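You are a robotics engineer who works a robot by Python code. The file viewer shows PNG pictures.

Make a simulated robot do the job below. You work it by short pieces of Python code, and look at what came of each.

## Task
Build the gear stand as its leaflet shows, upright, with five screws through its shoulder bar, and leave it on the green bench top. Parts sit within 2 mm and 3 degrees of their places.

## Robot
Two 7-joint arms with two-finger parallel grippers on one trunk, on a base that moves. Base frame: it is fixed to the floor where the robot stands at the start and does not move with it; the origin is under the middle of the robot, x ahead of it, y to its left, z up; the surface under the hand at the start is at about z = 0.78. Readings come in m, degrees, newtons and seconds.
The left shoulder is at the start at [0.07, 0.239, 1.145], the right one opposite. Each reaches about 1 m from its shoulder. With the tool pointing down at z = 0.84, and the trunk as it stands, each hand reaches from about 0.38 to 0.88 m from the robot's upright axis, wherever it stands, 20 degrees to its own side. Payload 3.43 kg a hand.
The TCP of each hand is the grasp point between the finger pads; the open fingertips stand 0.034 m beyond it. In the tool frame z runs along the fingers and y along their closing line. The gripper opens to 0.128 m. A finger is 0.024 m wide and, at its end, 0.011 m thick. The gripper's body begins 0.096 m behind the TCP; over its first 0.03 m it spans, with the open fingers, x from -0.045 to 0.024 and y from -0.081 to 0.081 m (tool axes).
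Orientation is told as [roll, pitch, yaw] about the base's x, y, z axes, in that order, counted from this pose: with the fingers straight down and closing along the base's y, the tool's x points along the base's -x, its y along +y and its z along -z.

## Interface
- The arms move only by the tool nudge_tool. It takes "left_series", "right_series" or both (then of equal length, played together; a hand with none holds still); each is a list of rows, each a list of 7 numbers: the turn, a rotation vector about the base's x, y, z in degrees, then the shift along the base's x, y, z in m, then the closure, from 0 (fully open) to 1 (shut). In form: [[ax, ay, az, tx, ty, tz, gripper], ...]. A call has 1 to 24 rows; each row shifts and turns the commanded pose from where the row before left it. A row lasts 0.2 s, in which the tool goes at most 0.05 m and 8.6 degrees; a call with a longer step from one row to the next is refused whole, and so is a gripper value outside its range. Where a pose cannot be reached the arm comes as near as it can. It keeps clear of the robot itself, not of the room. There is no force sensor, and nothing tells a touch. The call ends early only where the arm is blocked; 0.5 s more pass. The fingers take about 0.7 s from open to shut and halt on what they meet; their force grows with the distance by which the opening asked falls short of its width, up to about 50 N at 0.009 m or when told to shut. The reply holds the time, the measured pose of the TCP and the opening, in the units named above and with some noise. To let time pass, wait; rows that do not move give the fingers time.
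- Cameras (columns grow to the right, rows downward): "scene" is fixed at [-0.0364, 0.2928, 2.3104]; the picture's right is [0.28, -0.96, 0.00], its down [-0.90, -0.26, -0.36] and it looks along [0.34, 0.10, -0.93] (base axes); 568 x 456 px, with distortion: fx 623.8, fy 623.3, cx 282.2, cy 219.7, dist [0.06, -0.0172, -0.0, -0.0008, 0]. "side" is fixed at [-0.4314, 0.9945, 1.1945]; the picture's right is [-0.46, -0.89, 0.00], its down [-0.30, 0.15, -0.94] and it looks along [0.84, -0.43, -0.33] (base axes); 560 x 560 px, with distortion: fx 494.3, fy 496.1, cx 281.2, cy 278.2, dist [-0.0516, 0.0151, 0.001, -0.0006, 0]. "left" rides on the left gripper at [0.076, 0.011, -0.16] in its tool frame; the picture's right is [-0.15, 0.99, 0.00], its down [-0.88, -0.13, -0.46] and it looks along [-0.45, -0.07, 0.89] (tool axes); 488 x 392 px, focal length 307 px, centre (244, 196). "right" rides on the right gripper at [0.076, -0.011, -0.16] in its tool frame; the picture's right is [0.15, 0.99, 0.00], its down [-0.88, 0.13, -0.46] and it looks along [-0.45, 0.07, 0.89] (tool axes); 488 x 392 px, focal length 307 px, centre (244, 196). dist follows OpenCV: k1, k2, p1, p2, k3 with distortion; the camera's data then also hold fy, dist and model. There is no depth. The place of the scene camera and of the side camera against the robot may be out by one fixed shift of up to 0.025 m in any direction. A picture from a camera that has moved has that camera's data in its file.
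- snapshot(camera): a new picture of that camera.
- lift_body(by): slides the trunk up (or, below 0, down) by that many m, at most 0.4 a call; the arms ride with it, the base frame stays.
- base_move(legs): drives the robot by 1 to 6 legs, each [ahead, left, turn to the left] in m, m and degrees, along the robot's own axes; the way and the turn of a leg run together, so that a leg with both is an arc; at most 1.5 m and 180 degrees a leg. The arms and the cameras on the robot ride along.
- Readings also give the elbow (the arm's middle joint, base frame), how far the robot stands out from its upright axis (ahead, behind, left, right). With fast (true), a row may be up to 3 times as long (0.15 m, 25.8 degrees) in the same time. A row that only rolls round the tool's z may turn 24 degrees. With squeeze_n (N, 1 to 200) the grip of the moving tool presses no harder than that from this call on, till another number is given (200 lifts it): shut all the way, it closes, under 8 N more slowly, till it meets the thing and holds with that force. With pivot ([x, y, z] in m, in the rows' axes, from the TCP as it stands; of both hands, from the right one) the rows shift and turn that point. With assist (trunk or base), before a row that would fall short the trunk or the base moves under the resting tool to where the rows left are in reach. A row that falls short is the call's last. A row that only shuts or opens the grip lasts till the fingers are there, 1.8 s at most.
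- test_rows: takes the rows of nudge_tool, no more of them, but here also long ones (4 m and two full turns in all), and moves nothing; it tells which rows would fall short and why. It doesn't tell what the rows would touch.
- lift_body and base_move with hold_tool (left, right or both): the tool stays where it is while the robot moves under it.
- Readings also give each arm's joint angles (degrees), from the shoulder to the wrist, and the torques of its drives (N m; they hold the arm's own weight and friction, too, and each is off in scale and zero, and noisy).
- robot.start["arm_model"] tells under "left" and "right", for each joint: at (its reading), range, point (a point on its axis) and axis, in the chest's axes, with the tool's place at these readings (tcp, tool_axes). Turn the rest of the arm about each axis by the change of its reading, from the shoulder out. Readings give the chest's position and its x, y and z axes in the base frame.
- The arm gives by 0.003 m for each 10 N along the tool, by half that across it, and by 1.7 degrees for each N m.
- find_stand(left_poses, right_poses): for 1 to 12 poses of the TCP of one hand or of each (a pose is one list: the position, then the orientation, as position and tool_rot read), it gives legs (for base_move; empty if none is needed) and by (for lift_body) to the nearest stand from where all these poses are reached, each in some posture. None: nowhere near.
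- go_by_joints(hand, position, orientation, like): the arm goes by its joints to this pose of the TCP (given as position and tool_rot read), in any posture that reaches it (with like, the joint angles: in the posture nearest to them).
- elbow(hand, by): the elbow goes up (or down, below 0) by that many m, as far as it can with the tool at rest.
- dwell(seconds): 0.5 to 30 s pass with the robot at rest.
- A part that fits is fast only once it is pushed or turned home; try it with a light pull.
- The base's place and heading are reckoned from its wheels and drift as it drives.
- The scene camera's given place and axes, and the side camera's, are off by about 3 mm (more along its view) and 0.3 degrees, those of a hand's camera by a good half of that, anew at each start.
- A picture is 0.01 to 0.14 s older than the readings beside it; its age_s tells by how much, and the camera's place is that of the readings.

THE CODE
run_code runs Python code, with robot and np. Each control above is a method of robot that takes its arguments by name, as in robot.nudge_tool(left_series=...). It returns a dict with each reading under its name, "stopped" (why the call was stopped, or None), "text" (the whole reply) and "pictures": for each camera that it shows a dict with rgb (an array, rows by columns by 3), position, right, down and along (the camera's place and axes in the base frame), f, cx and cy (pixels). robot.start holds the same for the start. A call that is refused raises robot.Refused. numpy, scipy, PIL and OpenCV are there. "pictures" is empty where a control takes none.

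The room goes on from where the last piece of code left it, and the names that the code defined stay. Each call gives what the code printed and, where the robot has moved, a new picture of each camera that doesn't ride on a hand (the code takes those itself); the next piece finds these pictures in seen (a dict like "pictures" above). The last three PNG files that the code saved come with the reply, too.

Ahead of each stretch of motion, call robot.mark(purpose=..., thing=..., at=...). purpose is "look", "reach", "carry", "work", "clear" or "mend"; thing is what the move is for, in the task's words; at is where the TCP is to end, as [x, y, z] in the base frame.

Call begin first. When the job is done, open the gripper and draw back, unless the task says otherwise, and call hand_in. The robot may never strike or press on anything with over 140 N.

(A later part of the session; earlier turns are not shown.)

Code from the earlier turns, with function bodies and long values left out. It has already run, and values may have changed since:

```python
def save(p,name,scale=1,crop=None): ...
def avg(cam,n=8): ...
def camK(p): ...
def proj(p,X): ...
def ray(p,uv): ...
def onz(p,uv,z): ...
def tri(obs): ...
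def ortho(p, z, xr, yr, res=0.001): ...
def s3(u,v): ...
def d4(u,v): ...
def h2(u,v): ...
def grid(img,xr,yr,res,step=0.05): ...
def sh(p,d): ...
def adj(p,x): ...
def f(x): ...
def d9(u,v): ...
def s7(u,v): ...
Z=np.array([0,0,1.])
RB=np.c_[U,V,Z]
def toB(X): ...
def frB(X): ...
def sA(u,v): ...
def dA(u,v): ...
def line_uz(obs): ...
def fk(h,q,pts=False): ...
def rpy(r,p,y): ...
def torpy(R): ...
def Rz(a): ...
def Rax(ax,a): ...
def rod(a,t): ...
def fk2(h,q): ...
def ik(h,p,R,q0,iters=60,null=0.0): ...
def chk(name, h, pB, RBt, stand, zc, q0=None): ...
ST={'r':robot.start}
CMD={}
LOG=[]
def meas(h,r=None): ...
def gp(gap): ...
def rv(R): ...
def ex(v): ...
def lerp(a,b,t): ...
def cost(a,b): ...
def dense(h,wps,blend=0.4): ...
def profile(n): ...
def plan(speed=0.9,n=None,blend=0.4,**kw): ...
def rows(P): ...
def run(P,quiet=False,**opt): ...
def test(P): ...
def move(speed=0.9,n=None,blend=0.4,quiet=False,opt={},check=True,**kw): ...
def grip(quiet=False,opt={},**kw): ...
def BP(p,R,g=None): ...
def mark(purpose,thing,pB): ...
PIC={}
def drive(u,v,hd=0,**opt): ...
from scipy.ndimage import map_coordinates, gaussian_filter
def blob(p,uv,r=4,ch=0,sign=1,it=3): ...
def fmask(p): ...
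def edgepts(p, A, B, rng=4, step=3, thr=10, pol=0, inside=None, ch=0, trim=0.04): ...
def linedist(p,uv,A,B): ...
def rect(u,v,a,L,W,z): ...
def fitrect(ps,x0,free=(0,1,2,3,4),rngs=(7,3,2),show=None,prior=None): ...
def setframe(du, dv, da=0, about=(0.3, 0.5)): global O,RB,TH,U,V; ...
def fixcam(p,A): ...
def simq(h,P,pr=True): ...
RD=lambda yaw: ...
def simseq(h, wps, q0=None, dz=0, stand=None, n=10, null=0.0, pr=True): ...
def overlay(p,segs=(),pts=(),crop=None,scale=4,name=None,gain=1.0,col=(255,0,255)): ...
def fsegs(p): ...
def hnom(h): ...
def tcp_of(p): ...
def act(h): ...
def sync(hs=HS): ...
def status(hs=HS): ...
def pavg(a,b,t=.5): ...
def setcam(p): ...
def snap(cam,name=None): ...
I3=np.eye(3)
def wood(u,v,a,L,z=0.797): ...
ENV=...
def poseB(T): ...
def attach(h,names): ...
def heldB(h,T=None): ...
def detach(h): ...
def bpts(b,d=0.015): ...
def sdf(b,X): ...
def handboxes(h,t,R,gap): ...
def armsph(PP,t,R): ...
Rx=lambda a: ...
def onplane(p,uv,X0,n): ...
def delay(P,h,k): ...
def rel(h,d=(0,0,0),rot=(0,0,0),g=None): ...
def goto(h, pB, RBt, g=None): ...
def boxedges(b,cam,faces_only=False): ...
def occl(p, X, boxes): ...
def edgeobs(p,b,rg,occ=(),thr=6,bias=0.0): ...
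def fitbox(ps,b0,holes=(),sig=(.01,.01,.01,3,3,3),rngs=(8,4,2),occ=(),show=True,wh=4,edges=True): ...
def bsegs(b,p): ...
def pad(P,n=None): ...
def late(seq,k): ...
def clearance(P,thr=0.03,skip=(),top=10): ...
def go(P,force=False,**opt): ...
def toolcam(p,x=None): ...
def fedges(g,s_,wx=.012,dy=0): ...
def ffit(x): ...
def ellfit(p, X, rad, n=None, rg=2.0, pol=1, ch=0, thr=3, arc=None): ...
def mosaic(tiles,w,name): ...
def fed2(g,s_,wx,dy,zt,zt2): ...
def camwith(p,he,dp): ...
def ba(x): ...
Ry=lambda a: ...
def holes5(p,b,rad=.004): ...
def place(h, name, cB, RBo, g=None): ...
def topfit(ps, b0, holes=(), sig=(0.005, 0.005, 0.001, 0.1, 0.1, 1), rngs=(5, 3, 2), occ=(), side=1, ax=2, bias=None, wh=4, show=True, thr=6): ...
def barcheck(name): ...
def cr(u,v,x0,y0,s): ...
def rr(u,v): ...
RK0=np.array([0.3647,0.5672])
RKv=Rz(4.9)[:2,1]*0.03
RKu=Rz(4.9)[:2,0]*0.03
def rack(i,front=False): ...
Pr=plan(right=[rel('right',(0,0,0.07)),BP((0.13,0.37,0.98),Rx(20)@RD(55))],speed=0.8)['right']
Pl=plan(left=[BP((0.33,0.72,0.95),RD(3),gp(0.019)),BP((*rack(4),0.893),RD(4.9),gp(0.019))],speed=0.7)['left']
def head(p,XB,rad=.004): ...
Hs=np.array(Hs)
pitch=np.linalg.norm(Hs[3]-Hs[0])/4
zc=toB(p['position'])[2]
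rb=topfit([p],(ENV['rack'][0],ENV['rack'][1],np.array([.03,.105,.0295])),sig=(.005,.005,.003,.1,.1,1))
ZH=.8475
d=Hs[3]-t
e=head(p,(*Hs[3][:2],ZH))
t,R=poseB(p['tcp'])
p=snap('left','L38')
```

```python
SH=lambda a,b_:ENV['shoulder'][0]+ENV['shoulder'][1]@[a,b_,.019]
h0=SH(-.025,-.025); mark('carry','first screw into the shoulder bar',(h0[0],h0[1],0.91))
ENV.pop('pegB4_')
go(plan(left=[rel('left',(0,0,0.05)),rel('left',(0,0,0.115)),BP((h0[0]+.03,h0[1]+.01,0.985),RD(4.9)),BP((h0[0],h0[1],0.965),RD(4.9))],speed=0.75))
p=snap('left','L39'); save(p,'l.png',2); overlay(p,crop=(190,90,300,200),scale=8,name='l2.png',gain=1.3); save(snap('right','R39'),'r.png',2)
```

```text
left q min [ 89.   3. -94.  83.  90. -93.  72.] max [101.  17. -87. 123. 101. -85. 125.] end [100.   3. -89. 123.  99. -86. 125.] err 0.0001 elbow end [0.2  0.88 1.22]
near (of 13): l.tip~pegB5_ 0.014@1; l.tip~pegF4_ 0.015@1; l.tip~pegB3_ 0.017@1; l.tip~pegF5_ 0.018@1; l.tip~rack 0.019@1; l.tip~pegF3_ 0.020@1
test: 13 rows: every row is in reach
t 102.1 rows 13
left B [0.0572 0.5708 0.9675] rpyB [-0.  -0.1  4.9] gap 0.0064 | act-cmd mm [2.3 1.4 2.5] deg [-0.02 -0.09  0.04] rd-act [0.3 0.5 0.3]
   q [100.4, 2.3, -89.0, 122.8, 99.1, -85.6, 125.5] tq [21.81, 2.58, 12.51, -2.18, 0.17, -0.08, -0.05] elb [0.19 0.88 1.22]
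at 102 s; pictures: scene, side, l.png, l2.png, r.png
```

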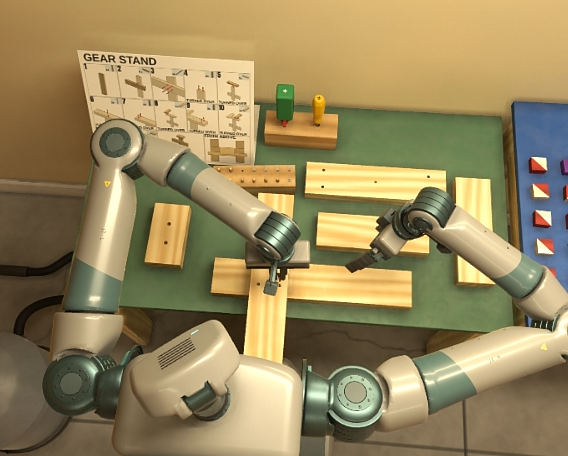

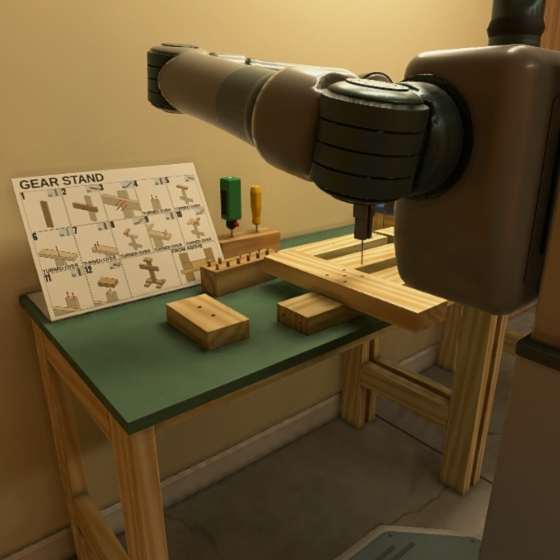

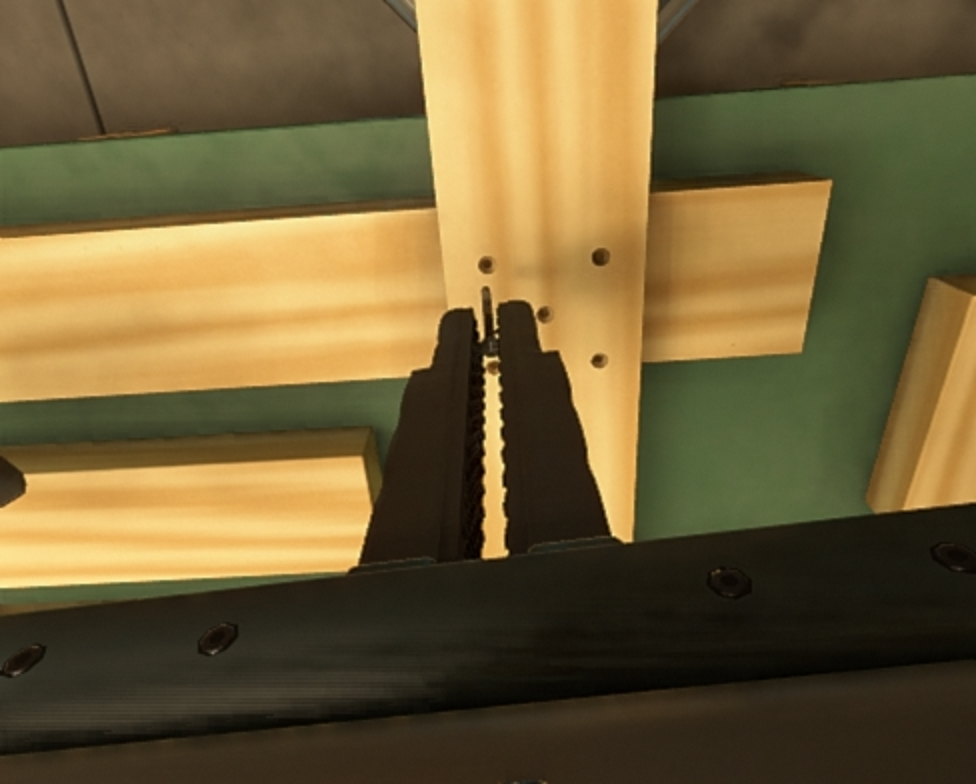

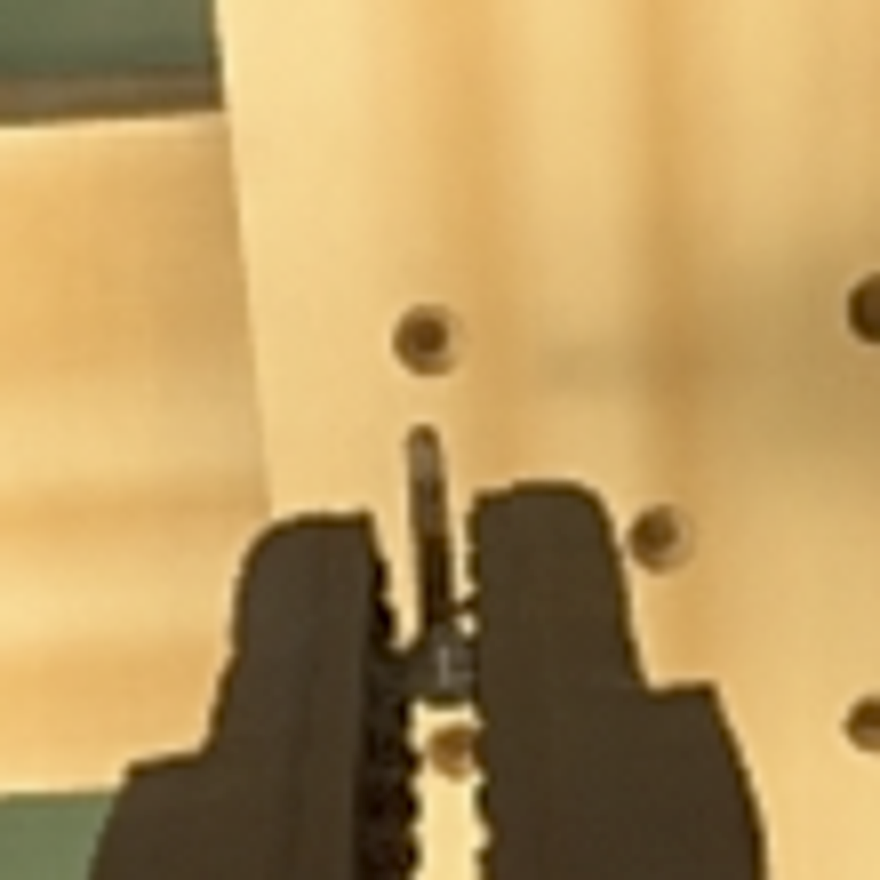

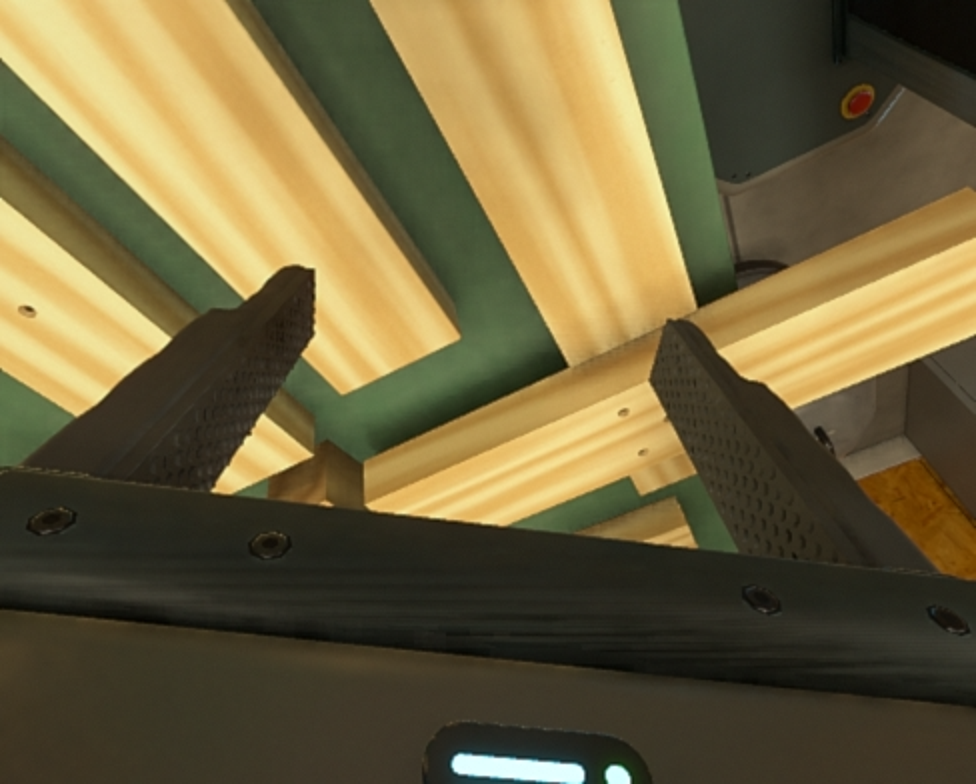

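```python
D=snap('side'); overlay(D,crop=(335,195,395,295),scale=10,name='d.png',gain=1.3)
p=PIC['L39']; t,R=poseB(p['tcp'])
tipuv=cr(422,440,190,90,8)   # centre of the rounded end
for Ls in(.055,.058,.06,.065):
    X=toB(onz(p,tipuv,t[2]-.0275-Ls)[0]); print(Ls,(X-t)@R)
print('head',(toB(onz(p,cr(452,665,190,90,8),t[2]-.0275)[0])-t)@R)
b=topfit([p],ENV['shoulder'],holes5(p,ENV['shoulder']),sig=(.005,.005,.001,.1,.1,1))
bp=topfit([p],ENV['post'],sig=(.005,.005,.001,.1,.1,1),occ=[b]); print('bar - pattern mm',((b[0]-bp[0]-bp[1]@[.1,0,0])*1000).round(2),np.degrees(rv(b[1]@Rz(90)@bp[1].T)))
print('hole in tool',(b[0]+b[1]@[-.025,-.025,.019]-t)@R)
print(proj(D,[frB(t+R@[0,0,z]) for z in(.034,.0275+.055,.0275+.06,.0275+.065)]),proj(D,frB(b[0]+b[1]@[-.025,-.025,.019])))
```

```text
0.055 [ 0.001  -0.0016  0.0825]
0.058 [ 0.     -0.0018  0.0855]
0.06 [-0.0006 -0.0019  0.0875]
0.065 [-0.0022 -0.0022  0.0925]
head [-0.0008  0.0007  0.0275]
face [0.0791 0.5951 0.8376] d mm [-0.6  0.6  1.1] deg [ 0.   -0.01  0.05] bias 0.16 med px 0.05 edges [(0, 91), (2, 58)]
face [0.0803 0.4957 0.7986] d mm [0.1 1.  0.1] deg [ 0.02  0.   -0.03] bias 0.26 med px 0.03 edges [(0, 126), (2, 79), (3, 37)]
bar - pattern mm [-0.7  -0.62 38.97] [-0.0185 -0.0164  0.1831]
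hole in tool [ 0.0032 -0.0005  0.1109]
[[362.8502 237.8707]
 [361.5397 261.334 ]
 [361.4059 263.7107]
 [361.2723 266.0797]] [[362.206  275.0542]]
at 102 s; pictures: d.png
```

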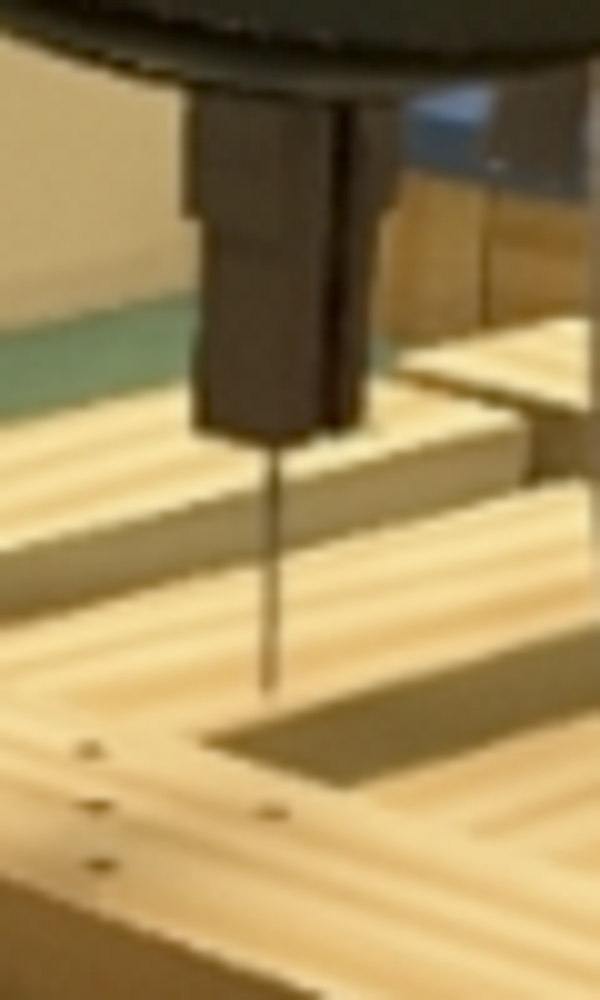

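```python
def barfit(p,b0=None): 
    b0=b0 or ENV['shoulder']; return topfit([p],b0,holes5(p,b0),sig=(.005,.005,.001,.1,.1,1),show=False)
q=snap('left','L39b'); t2,R2=poseB(q['tcp']); b2=barfit(q)
print('hole in tool',(b2[0]+b2[1]@[-.025,-.025,.019]-t2)@R2, toB(q['pp'][0]),toB(p['pp'][0]),q['age_s'],p['age_s'],np.abs(q['rgb'].astype(int)-p['rgb']).mean())
for tx in LOG[-8:]:
    d={l.split(': ')[0]:l.split(': ')[1] for l in tx.split('\n') if ': ' in l}; print(d['clock'],toB(eval(d['chest position'])),d['chest axes'])
```

```text
hole in tool [ 0.0032 -0.0005  0.1109] [0.0569 0.5703 0.9672] [0.0569 0.5703 0.9672] 0.069 0.069 3.6245277824244453
90.4 [-0.2934  0.6582  1.143 ] [[0.9797, 0.2006, -0.0043], [-0.2006, 0.9797, -0.0007], [0.0041, 0.0016, 1.0]]
91.2 [-0.2935  0.6583  1.143 ] [[0.9797, 0.2006, -0.0042], [-0.2006, 0.9797, -0.0009], [0.0039, 0.0017, 1.0]]
91.8 [-0.2935  0.6583  1.143 ] [[0.9797, 0.2007, -0.0042], [-0.2007, 0.9797, -0.0009], [0.0039, 0.0017, 1.0]]
92.4 [-0.2939  0.6582  1.1431] [[0.9797, 0.2006, -0.0038], [-0.2006, 0.9797, -0.0008], [0.0036, 0.0015, 1.0]]
96.4 [-0.2943  0.656   1.1429] [[0.9797, 0.2006, -0.004], [-0.2006, 0.9797, 0.0014], [0.0042, -0.0005, 1.0]]
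97.6 [-0.2943  0.6561  1.1429] [[0.9797, 0.2006, -0.004], [-0.2006, 0.9797, 0.0013], [0.0042, -0.0005, 1.0]]
98.6 [-0.2943  0.6557  1.1429] [[0.9797, 0.2005, -0.004], [-0.2005, 0.9797, 0.0016], [0.0043, -0.0008, 1.0]]
102.1 [-0.2947  0.6549  1.1464] [[0.9797, 0.2007, -0.0034], [-0.2007, 0.9797, 0.002], [0.0037, -0.0013, 1.0]]
at 102 s; pictures: none, as the robot has not moved
```

```python
def snapn(cam,name=None,n=4):
    ps=[snap(cam) for i in range(n)]; p=ps[-1]; p['rgb']=np.clip(np.mean([q['rgb'].astype(float) for q in ps],0)+.5,0,255).astype(np.uint8)
    if name: PIC[name]=p
    return p
def aim(h,p,tipT,axT,XB,g=None,k=1.0):
    # from picture p: command that puts the tool-frame point tipT at XB, with the tool-frame axis axT pointing down
    t,R=poseB(p['tcp']); dR=I3
    if axT is not None:
        a=R@axT/np.linalg.norm(axT); w=np.cross(a,[0,0,-1.]); dR=ex(w/max(np.linalg.norm(w),1e-9)*np.arcsin(np.linalg.norm(w)))
    d=np.array(XB)-dR@R@tipT-t
    return (CMD[h][0]+RB@d,RB@dR@RB.T@CMD[h][1],g)
HIST=[]
def small(h,wps,n=3,**opt):
    q0=np.array(ST['r'][h+'_joint angles']); c0=CMD[h]; P=plan(n=n,**{h:wps}); r=run(P,True,**opt); a=act(h)
    print('  cmd mm',((CMD[h][0]-c0[0])@RB*1000).round(1),'act-cmd',((a[0]-CMD[h][0])@RB*1000).round(1),'z %.4f'%a[0][2],'gap',r[h+'_finger_gap'],'dq',(np.array(r[h+'_joint angles'])-q0).round(1),'tq',r[h+'_joint torques'][:4],'t',r['clock']); return r
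tipT=np.array([-0.0006,-0.0019,0.0875]); axT=tipT-[-0.0008,0,0.0275]
hole=b[0]+b[1]@[-.025,-.025,.019]
small('left',[aim('left',p,tipT,axT,hole+[0,0,.004])],n=4)
p=snapn('left','L40'); t,R=poseB(p['tcp']); b=barfit(p); hole=b[0]+b[1]@[-.025,-.025,.019]; print('hole - tip mm',((hole-t-R@tipT)*1000).round(2))
overlay(p,pts=[frB(hole),frB(t+R@tipT)],crop=(200,110,290,200),scale=8,name='l2.png',gain=1.3)
```

```text
cmd mm [ -3.7  -1.8 -19.4] act-cmd [ 2.2 -0.5  0.4] z 0.9459 gap 0.0064 dq [-1.4 -1.8 -2.3 -0.9 -1.1 -0.1  0.5] tq [21.33, 2.79, 12.24, -1.59] t 103.5
hole - tip mm [ 0.87  1.29 -2.51]
at 103 s; pictures: scene, side, l2.png
```

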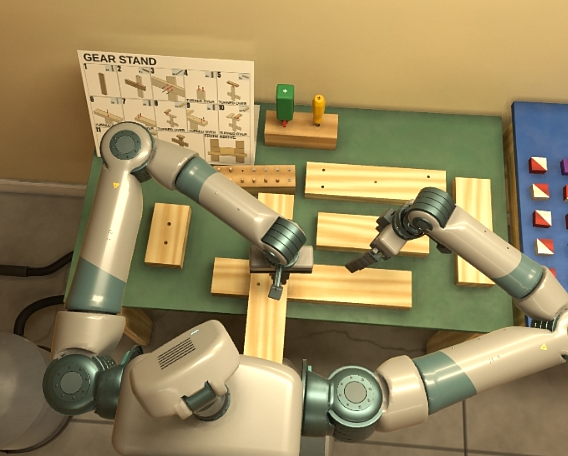

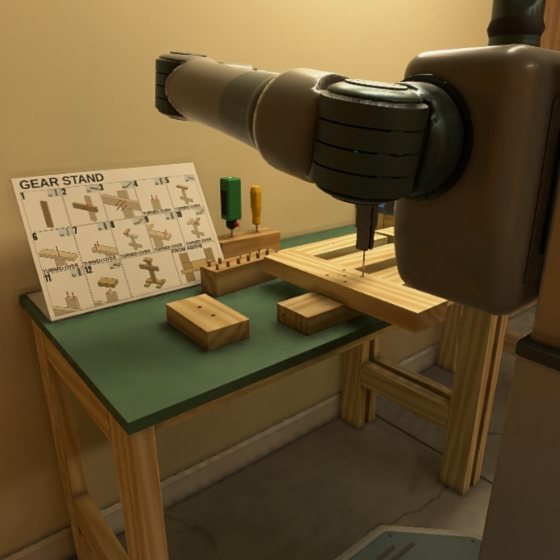

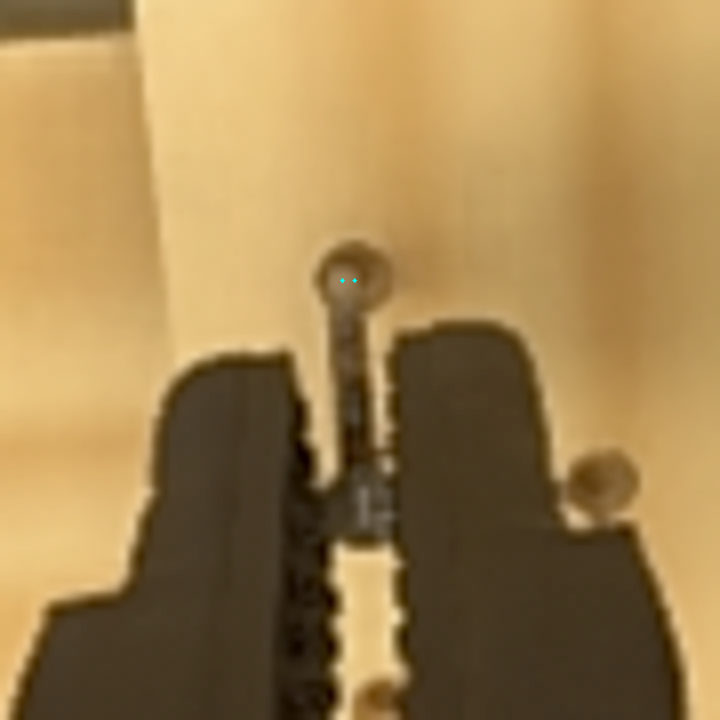

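```python
small('left',[rel('left',(0.0005,0.0007,-0.001)),rel('left',(0.0005,0.0007,-0.008))],n=3)
def scheck(name,a,b_,show=True):
    p=snapn('left',name); t,R=poseB(p['tcp']); b=barfit(p); hole=b[0]+b[1]@[a,b_,.019]; print('bar',b[0].round(4),'hole - tip mm',((hole-t-R@tipT)*1000).round(2))
    if show: overlay(p,pts=[frB(hole),frB(t+R@tipT)],crop=(200,110,290,200),scale=8,name='l2.png',gain=1.3)
    return p,b,hole,hole-t-R@tipT
p,b,hole,err=scheck('L41',-.025,-.025)
```

```text
cmd mm [ 0.5  0.7 -8. ] act-cmd [ 2.2 -0.3 -0.5] z 0.9371 gap 0.0064 dq [-0.7  0.  -0.9  0.2 -1.1  0.4  0.2] tq [21.14, 2.42, 12.19, -1.64] t 104.4
bar [0.0801 0.5945 0.8363] hole - tip mm [1.1  0.42 5.7 ]
at 104 s; pictures: scene, side, l2.png
```

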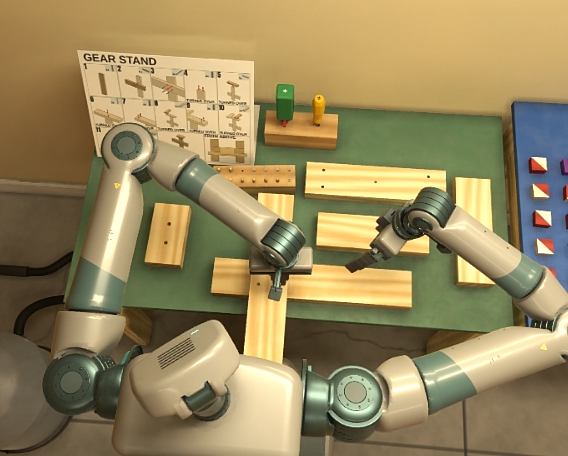

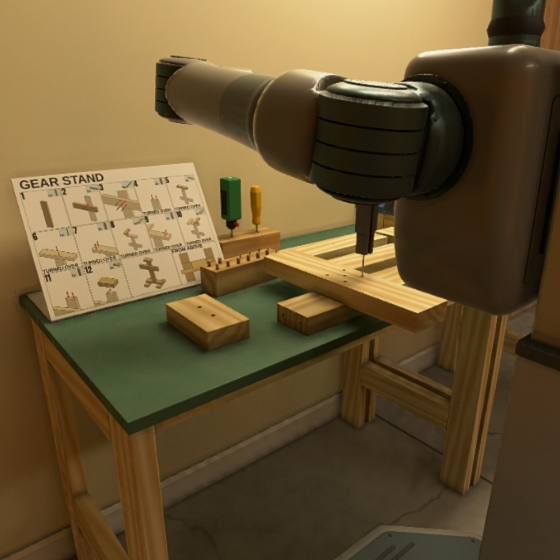

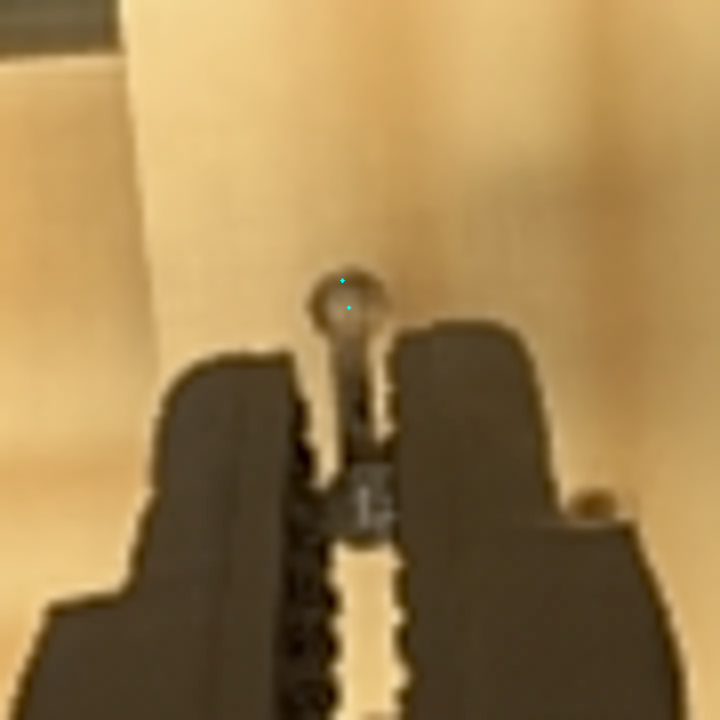

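```python
small('left',[rel('left',(0.0008,0.0003,-0.004)),rel('left',(0.0008,0.0003,-0.031))],n=5)
p,b,hole,err=scheck('L42',-.025,-.025)
```

```text
cmd mm [  0.8   0.3 -31. ] act-cmd [ 1.  -1.   1.3] z 0.9079 gap 0.0064 dq [-2.6 -0.2 -3.   0.1 -3.8  1.3  0.4] tq [21.52, 1.45, 12.12, -1.75] t 105.8
bar [0.079  0.5939 0.8373] hole - tip mm [ 0.42  0.32 36.01]
at 106 s; pictures: scene, side, l2.png
```

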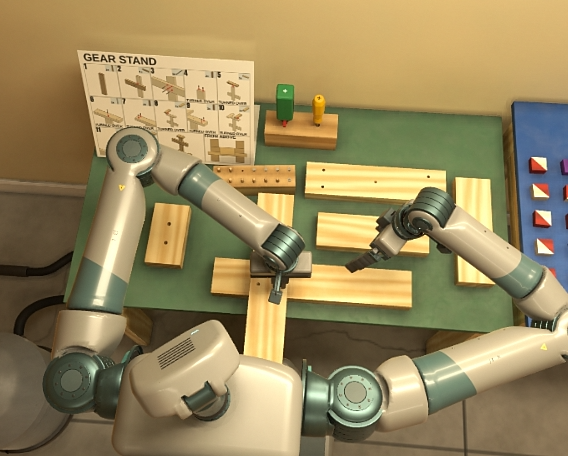

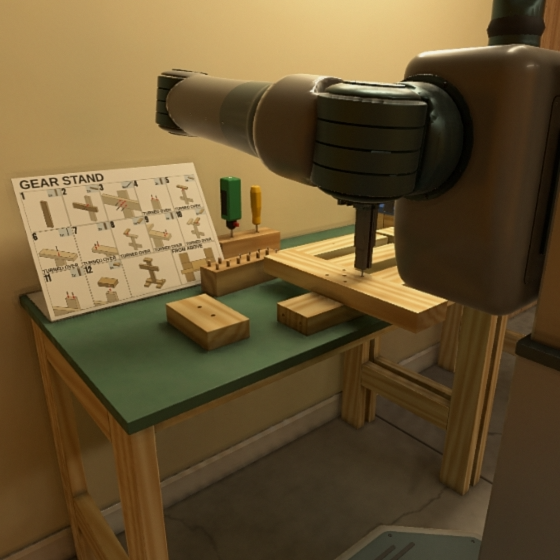

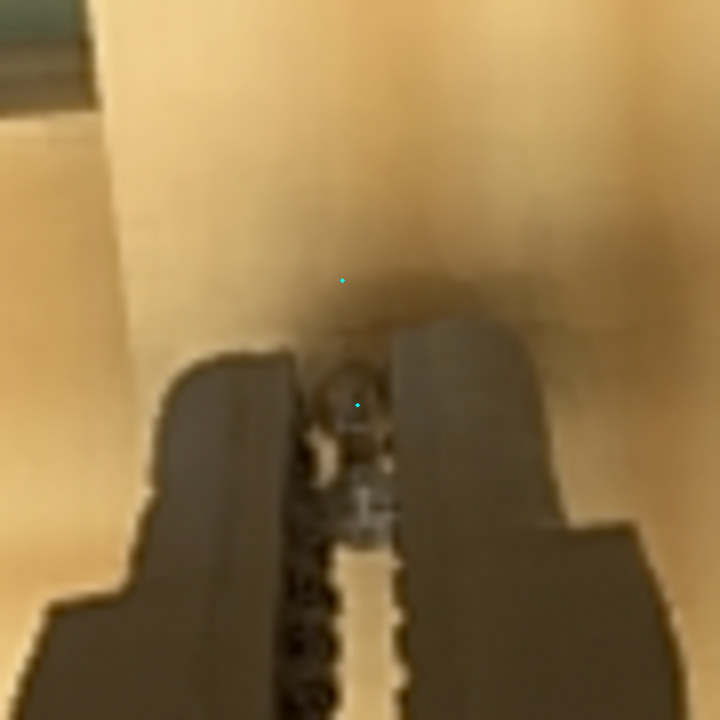

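```python
small('left',[rel('left',(0.0002,0.0002,-0.006))],n=3)
p,b,hole,err=scheck('L43',-.025,-.025); im1=overlay(p,crop=(200,110,290,200),scale=6,gain=1.5)
mark('clear','first screw',(hole[0],hole[1],0.95))
grip(left=gp(0.019))
p=snapn('left','L44'); im2=overlay(p,crop=(200,110,290,200),scale=6,gain=1.5); mosaic([im1,im2],2,'l2.png')
t,R=poseB(p['tcp']); b=barfit(p); hole=b[0]+b[1]@[-.025,-.025,.019]
bp=topfit([p],ENV['post'],sig=(.005,.005,.001,.1,.1,1),occ=[b]); print('bar - pattern mm',((b[0]-bp[0]-bp[1]@[.1,0,0])*1000).round(2),np.degrees(rv(b[1]@Rz(90)@bp[1].T)))
def height(p,uv,hole):
    c,v=ray(p,uv); c=toB(c);v=v[0]@RB; k=((hole-c)[:2]@v[:2])/(v[:2]@v[:2]); X=c+k*v; return ((X-hole)*1000).round(1)
e=head(p,hole+[0,0,.02]); print(e[1],height(p,e[0],hole))
```

```text
cmd mm [ 0.2  0.2 -6. ] act-cmd [ 1.5 -0.4  4.9] z 0.9055 gap 0.0064 dq [-0.2 -0.1 -0.3  0.  -0.4  0.   0.1] tq [19.66, 0.96, 9.71, -1.65] t 106.6
bar [0.0797 0.5946 0.838 ] hole - tip mm [ 0.25  0.08 39.01]
t 107.2 rows 1
left B [0.0542 0.567  0.9011] rpyB [2.  0.1 4.9] gap 0.0192 | act-cmd mm [ 1.6 -1.8  0.5] deg [ 0.14  0.19 -0.03] rd-act [-0.3 -0.3  0.3]
   q [95.3, 0.1, -95.7, 122.2, 92.5, -83.9, 126.7] tq [22.45, 3.11, 13.04, -1.04, 0.19, -0.03, -0.04] elb [0.2  0.86 1.18]
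face [0.0807 0.494  0.7985] d mm [ 0.5 -0.8 -0. ] deg [ 0.01 -0.   -0.03] bias 0.25 med px 0.03 edges [(0, 100), (2, 95), (3, 43)]
bar - pattern mm [-0.68 -0.4  38.58] [-0.0564 -0.029   0.1909]
0.004014679199774564 [ 0.  -0.2 21.3]
at 107 s; pictures: scene, side, l2.png
```

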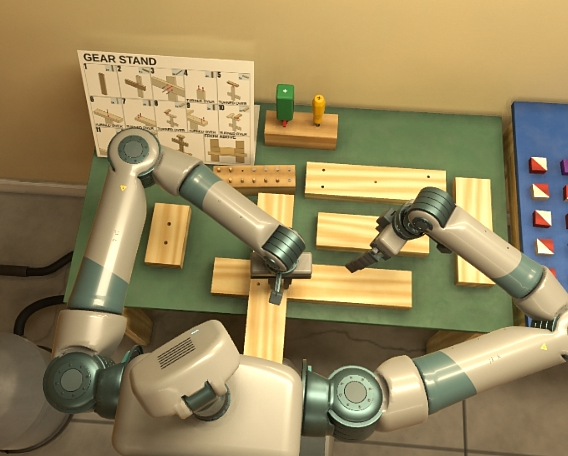

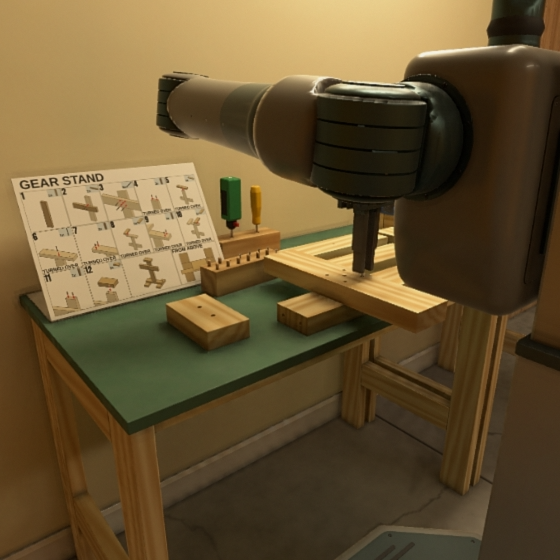

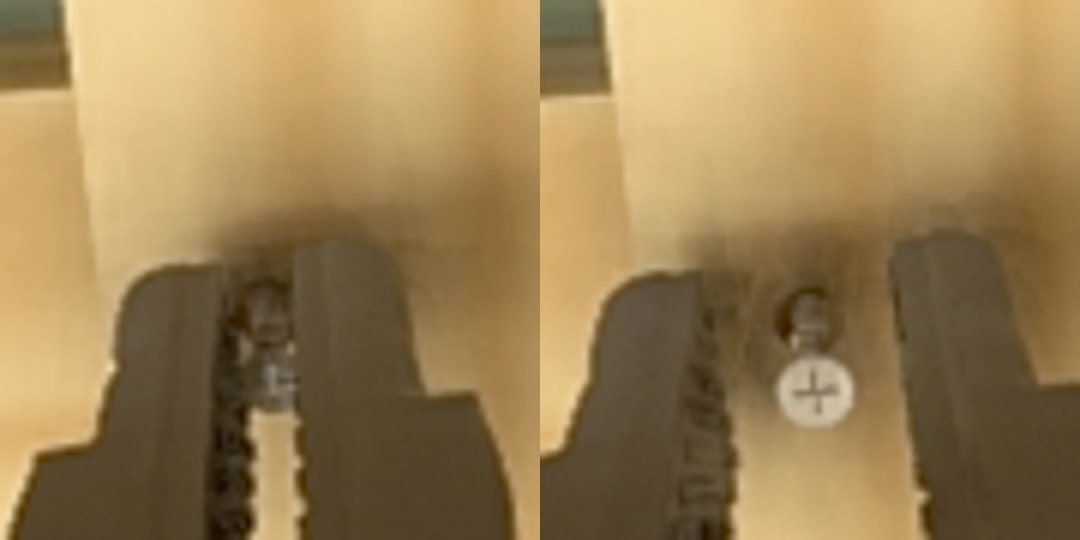

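```python
ENV['scr0_']=(hole+[0,0,.011],I3,np.array([.004,.004,.011]))
def to_rack(h,i,fr,what,ztop,yaw=4.9,via=(),lift=0.045,other=None,speed=0.85):
    xy=rack(i,fr); mark('reach',what,(*xy,0.875))
    w=[rel(h,(0,0,lift))] if lift else []
    P=plan(speed=speed,**{h:w+list(via)+[BP((*xy,0.955),RD(yaw),gp(0.019)),BP((*xy,0.892),RD(yaw),gp(0.019))]})
    if other: P=pad({**P,**other})
    go(P)
def peg_err(h,i,fr,ztop,name=None):
    p=snapn(h,name,3); t,R=poseB(p['tcp']); xy=rack(i,fr); u0=proj(p,frB((*xy,ztop)))[0]
    g=p['rgb'].astype(float); sc=g[...,2]/(g[...,0]+8); r_=12; x0,y0=int(u0[0]),int(u0[1]); mk=fmask(p)
    w=gaussian_filter(np.where(mk,0,sc),2.5)[y0-r_:y0+r_+1,x0-r_:x0+r_+1]; k=np.unravel_index(w.argmax(),w.shape); u1=(x0-r_+k[1],y0-r_+k[0])
    e=ellfit(p,onz(p,u1,ztop)[0],.004,ch=2,pol=-1,rg=2.5,thr=2); X=toB(e[2])
    print('head',X.round(4),'rad %.2f sd %.2f'%(e[1]*1000,e[3]*1000),'in tool mm',((X-t)@R*1000).round(1)); assert abs(e[1]-.004)<.0005 and e[3]<.0004
    return p,X,X-t
def pick_screw(h,i,fr):
    global RK0
    p,X,d=peg_err(h,i,fr,ZH); RK0=RK0+(X[:2]-rack(i,fr))*.7
    small(h,[rel(h,(d[0],d[1],-0.008)),rel(h,(d[0],d[1],d[2]+0.0272))],n=4)
    p,X,d=peg_err(h,i,fr,ZH); t,R=poseB(p['tcp']); dt=d@R
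    if abs(dt[1])>.0011 or abs(dt[0])>.003:
        small(h,[rel(h,(d[0]*.6,d[1]*.6,0))],n=2); p,X,d=peg_err(h,i,fr,ZH); t,R=poseB(p['tcp']); dt=d@R
    grip(quiet=True,opt=dict(squeeze_n=20),**{h:1.0}); print('gap',ST['r'][h+'_finger_gap']); ENV.pop('peg%s%d_'%('BF'[fr],i),None)
    assert 0.005<ST['r'][h+'_finger_gap']<0.008
    return dt
to_rack('left',3,0,'second screw',ZH)
p,X,d=peg_err('left',3,0,ZH,'L45'); overlay(p,pts=[frB(X)],crop=(170,120,320,230),scale=6,name='l2.png')
```

```text
left q min [ 91.   1. -96.  80.  92. -89.  72.] max [ 99.  14. -92. 123.  97. -84. 127.] end [ 91.  13. -95.  80.  92. -85.  72.] err 0.0000 elbow end [0.2  0.95 1.16]
near (of 12): l.tip~scr0_ 0.009@1; l.tip~pegB3_ 0.011@12; l.tip~pegB2_ 0.011@12; l.tip~pegF3_ 0.016@12; l.tip~pegF4_ 0.016@12; l.tip~pegF2_ 0.016@12; l.tip~rack 0.019@12; l.tip~shoulder 0.028@1
test: 12 rows: every row is in reach
t 110.2 rows 12
left B [0.3568 0.6564 0.8913] rpyB [ 0.1 -0.1  4.8] gap 0.0192 | act-cmd mm [-0.2 -0.4 -0.7] deg [ 0.16 -0.1  -0.08] rd-act [-0.2 -0.3  0.4]
   q [92.3, 12.8, -95.7, 81.1, 92.7, -85.1, 73.1] tq [28.92, 1.78, 12.78, -1.39, 0.07, -0.09, -0.03] elb [0.2  0.96 1.15]
head [0.3575 0.6594 0.8475] rad 3.94 sd 0.05 in tool mm [-0.8  2.8 43.8]
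at 110 s; pictures: scene, side, l2.png
```

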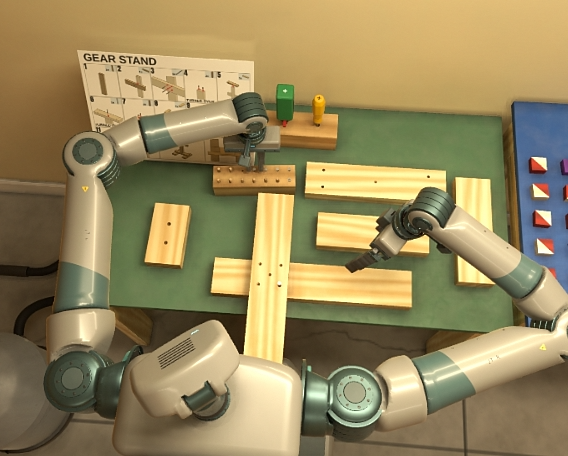

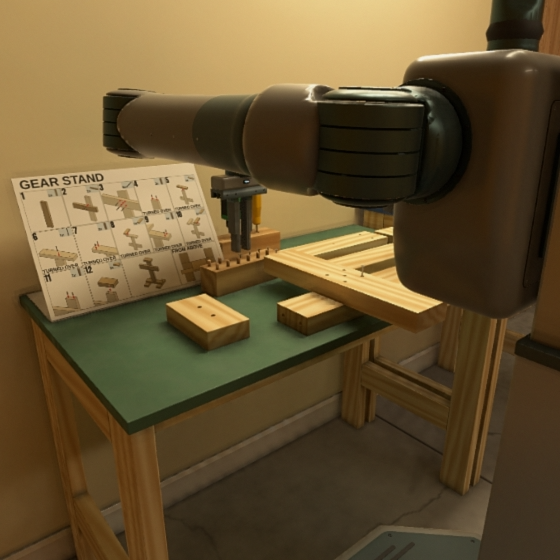

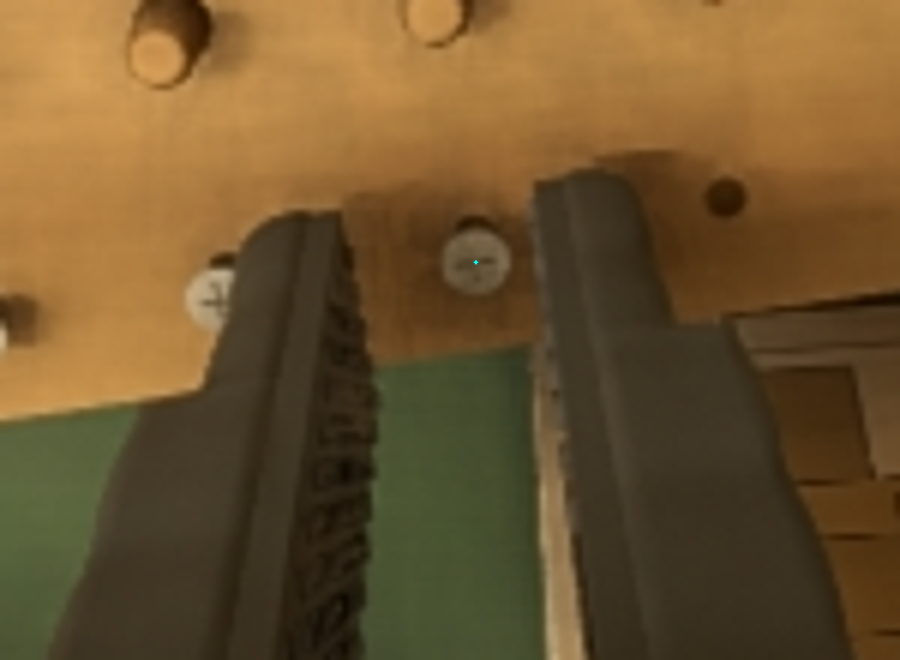

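```python
def carry_screw(h,hole,what,yaw=4.9):
    mark('carry',what,(hole[0],hole[1],0.905))
    go(plan(speed=0.8,**{h:[rel(h,(0,0,0.05)),rel(h,(0,0,0.135)),BP((hole[0],hole[1],1.01),RD(yaw)),BP((hole[0],hole[1],0.958),RD(yaw))]}))
def shaft(p,hd,Ls=.06,show=None):
    # tip of the held screw in the tool frame, from the dark shaft beyond the fingertips
    q=toolcam(p); g=p['rgb'][...,0].astype(float); best=None
    def score(x):
        tip=np.array([x[0],x[1],hd[2]+Ls]); ax=(tip-hd); ss=np.linspace(.62,.965,12); C=proj(q,hd+ax*ss[:,None]); T=C[-1]-C[0];T/=np.linalg.norm(T);N=np.array([-T[1],T[0]])
        f=lambda P:map_coordinates(g,[P[:,1],P[:,0]],order=1)
        side=np.mean(f(C+3.4*N)+f(C-3.4*N))/2-np.mean(f(C+1.2*N)+f(C-1.2*N)+f(C))/3
        e=proj(q,tip)[0]; end=np.mean(f(np.array([e+3*T+k*N for k in(-.7,0,.7)])))-np.mean(f(np.array([e+.4*T+k*N for k in(-.7,0,.7)])))
        return -(side+.7*end)
    for x in np.arange(-.006,.0061,.0005):
        for y in np.arange(-.005,.0051,.0005):
            sc=score((x,y))
            if best is None or sc<best[0]: best=(sc,x,y)
    from scipy.optimize import minimize
    s=minimize(score,best[1:],method='Nelder-Mead',options=dict(xatol=2e-5,initial_simplex=np.array(best[1:])+[[0,0],[.0003,0],[0,.0003]]))
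    tip=np.array([*s.x,hd[2]+Ls]); print('tip in tool mm',(tip*1000).round(1),'score %.0f'%-s.fun); return tip
print('check on first:',shaft(PIC['L39'],np.array([-.0008,0,.0275])))
dt=pick_screw('left',3,0); hd=np.array([dt[0],0,dt[2]])
carry_screw('left',SH(-.025,.025),'second screw into the shoulder bar')
p=snapn('left','L46'); tipT=shaft(p,hd); p,b,hole,err=scheck('L46',-.025,.025)
```

```text
tip in tool mm [-0.5 -1.9 87.5] score 223
check on first: [-0.0005 -0.0019  0.0875]
head [0.3575 0.6594 0.8475] rad 3.94 sd 0.05 in tool mm [-0.8  2.8 43.8]
  cmd mm [  0.7   2.9 -16.6] act-cmd [-1.5 -1.4 -0.9] z 0.8744 gap 0.0192 dq [-1.3  0.3 -0.5  0.2 -1.2  1.   0.1] tq [28.94, 0.9, 13.01, -1.88] t 111.5
head [0.3573 0.6589 0.8475] rad 4.02 sd 0.08 in tool mm [-1.   0.3 26.9]
gap 0.0063
left q min [ 91.   9. -96.  80.  92. -93.  72.] max [105.  16. -87. 129. 106. -83. 125.] end [102.   9. -91. 129.  99. -83. 125.] err 0.0001 elbow end [0.19 0.93 1.23]
near (of 14): l.tip~pegF3_ 0.016@1; l.tip~pegB2_ 0.017@1; l.tip~rack 0.019@1; l.tip~pegF4_ 0.019@1; l.tip~pegF2_ 0.022@1
test: 14 rows: every row is in reach
t 115.8 rows 14
left B [0.0562 0.6174 0.9576] rpyB [0.2 0.  4.8] gap 0.0063 | act-cmd mm [ 1.6 -1.9 -0.4] deg [ 0.21  0.02 -0.09] rd-act [ 0.6 -0.1  0.3]
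   q [101.5, 8.3, -91.3, 129.0, 99.0, -83.4, 125.0] tq [21.57, 3.1, 11.22, -2.34, 0.07, -0.07, -0.16] elb [0.19 0.93 1.23]
tip in tool mm [-0.2 -0.1 86.9] score 189
bar [0.0794 0.5943 0.8368] hole - tip mm [ -2.12   1.35 -14.85]
at 116 s; pictures: scene, side, l2.png
```

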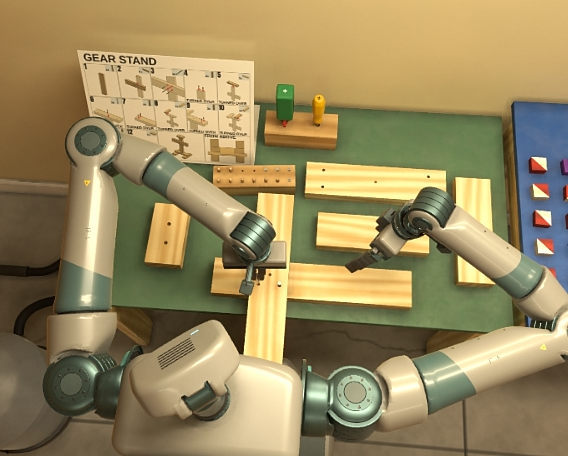

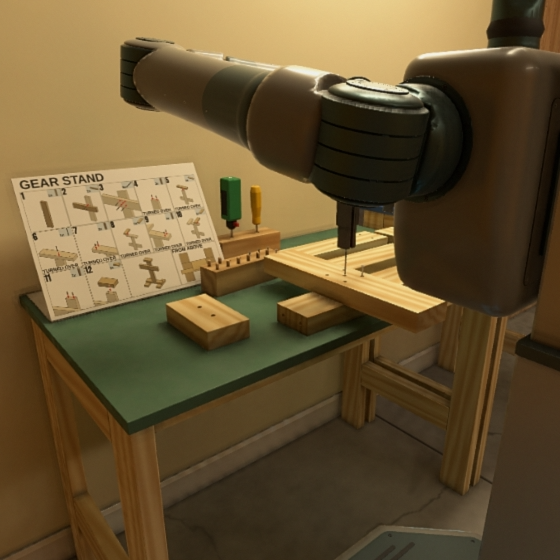

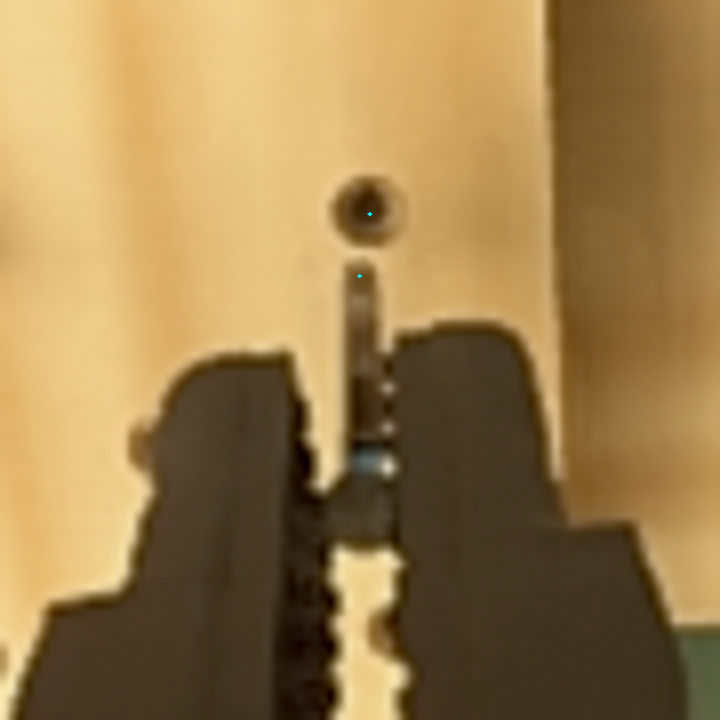

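```python
BOFF=np.array([-.00068,-.0005,.038])
def sitefit(p):
    bp=topfit([p],ENV['post'],sig=(.005,.005,.001,.1,.1,1),occ=[(ENV['shoulder'][0],ENV['shoulder'][1],ENV['shoulder'][2]+.002)],show=False)
    return (bp[0]+bp[1]@[.1,0,0]+BOFF,Rz(.18)@bp[1]@Rz(-90),ENV['shoulder'][2])
def scheck(name,a,b_,show=True,h='left',direct=False):
    p=snapn(h,name,3); t,R=poseB(p['tcp']); b=sitefit(p); hole=b[0]+b[1]@[a,b_,.019]
    if direct:
        e=ellfit(p,frB(hole),.004); print('   direct - model mm',((toB(e[2])-hole)*1000).round(2),'rad %.2f sd %.2f'%(e[1]*1000,e[3]*1000))
    print('   hole - tip mm',((hole-t-R@tipT)*1000).round(2))
    if show: overlay(p,pts=[frB(hole),frB(t+R@tipT)],crop=(200,110,290,200),scale=8,name='l2.png',gain=1.3)
    return p,b,hole,hole-t-R@tipT
def set_screw(a,b_,what,key):
    p,b,hole,err=scheck(None,a,b_,False,direct=True); ax=tipT-hd
    assert np.linalg.norm(err[:2])<.006
    w=aim('left',p,tipT,ax if np.linalg.norm(ax[:2])>.001 else None,hole+[0,0,.002]); small('left',[(w[0]+Z*.005,w[1]),w],n=3)
    p,b,hole,err=scheck(None,a,b_,False); assert np.linalg.norm(err[:2])<.0022
    k=.8; small('left',[rel('left',(k*err[0],k*err[1],-0.004)),rel('left',(k*err[0],k*err[1],err[2]-0.0395))],n=7)
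    p,b,hole,err=scheck(None,a,b_,False); im1=overlay(p,crop=(200,110,290,200),scale=6,gain=1.5); assert err[2]>.035
    mark('clear',what,(hole[0],hole[1],0.95)); grip(left=gp(0.019),quiet=True)
    p=snapn('left',None,3); im2=overlay(p,crop=(200,110,290,200),scale=6,gain=1.5); mosaic([im1,im2],2,'l2.png')
    b=sitefit(p); hole=b[0]+b[1]@[a,b_,.019]; e=head(p,hole+[0,0,.021]); print('head above bar mm',height(p,e[0],hole))
    b2=topfit([p],b,sig=(.0001,.005,.0005,.1,.1,1),show=False); print('bar shift v mm',(b2[0]-b[0])[1]*1000)
    ENV[key]=(hole+[0,0,.011],I3,np.array([.004,.004,.011]))
set_screw(-.025,.025,'second screw','scr1_')
```

```text
direct - model mm [ 0.24 -0.59  0.  ] rad 3.24 sd 0.51
   hole - tip mm [ -2.4    1.04 -15.1 ]
  cmd mm [ -2.4   1.  -13.1] act-cmd [ 0.5 -0.9 -1.1] z 0.9438 gap 0.0063 dq [-1.1 -0.1 -1.2  0.9 -1.8  0.6  1.1] tq [21.26, 1.67, 11.55, -1.72] t 116.8
   hole - tip mm [ 0.68 -0.52 -1.64]
  cmd mm [  0.5  -0.4 -41.1] act-cmd [ 1.1 -1.1  1.4] z 0.9052 gap 0.0063 dq [-3.7 -0.4 -4.   0.3 -5.8  1.2  0.8] tq [20.84, 1.56, 10.04, -1.68] t 118.5
   hole - tip mm [ 0.65 -0.67 37.5 ]
head above bar mm [ 0.   0.3 20.2]
bar shift v mm 0.21251013703149635
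at 119 s; pictures: scene, side, l2.png
```

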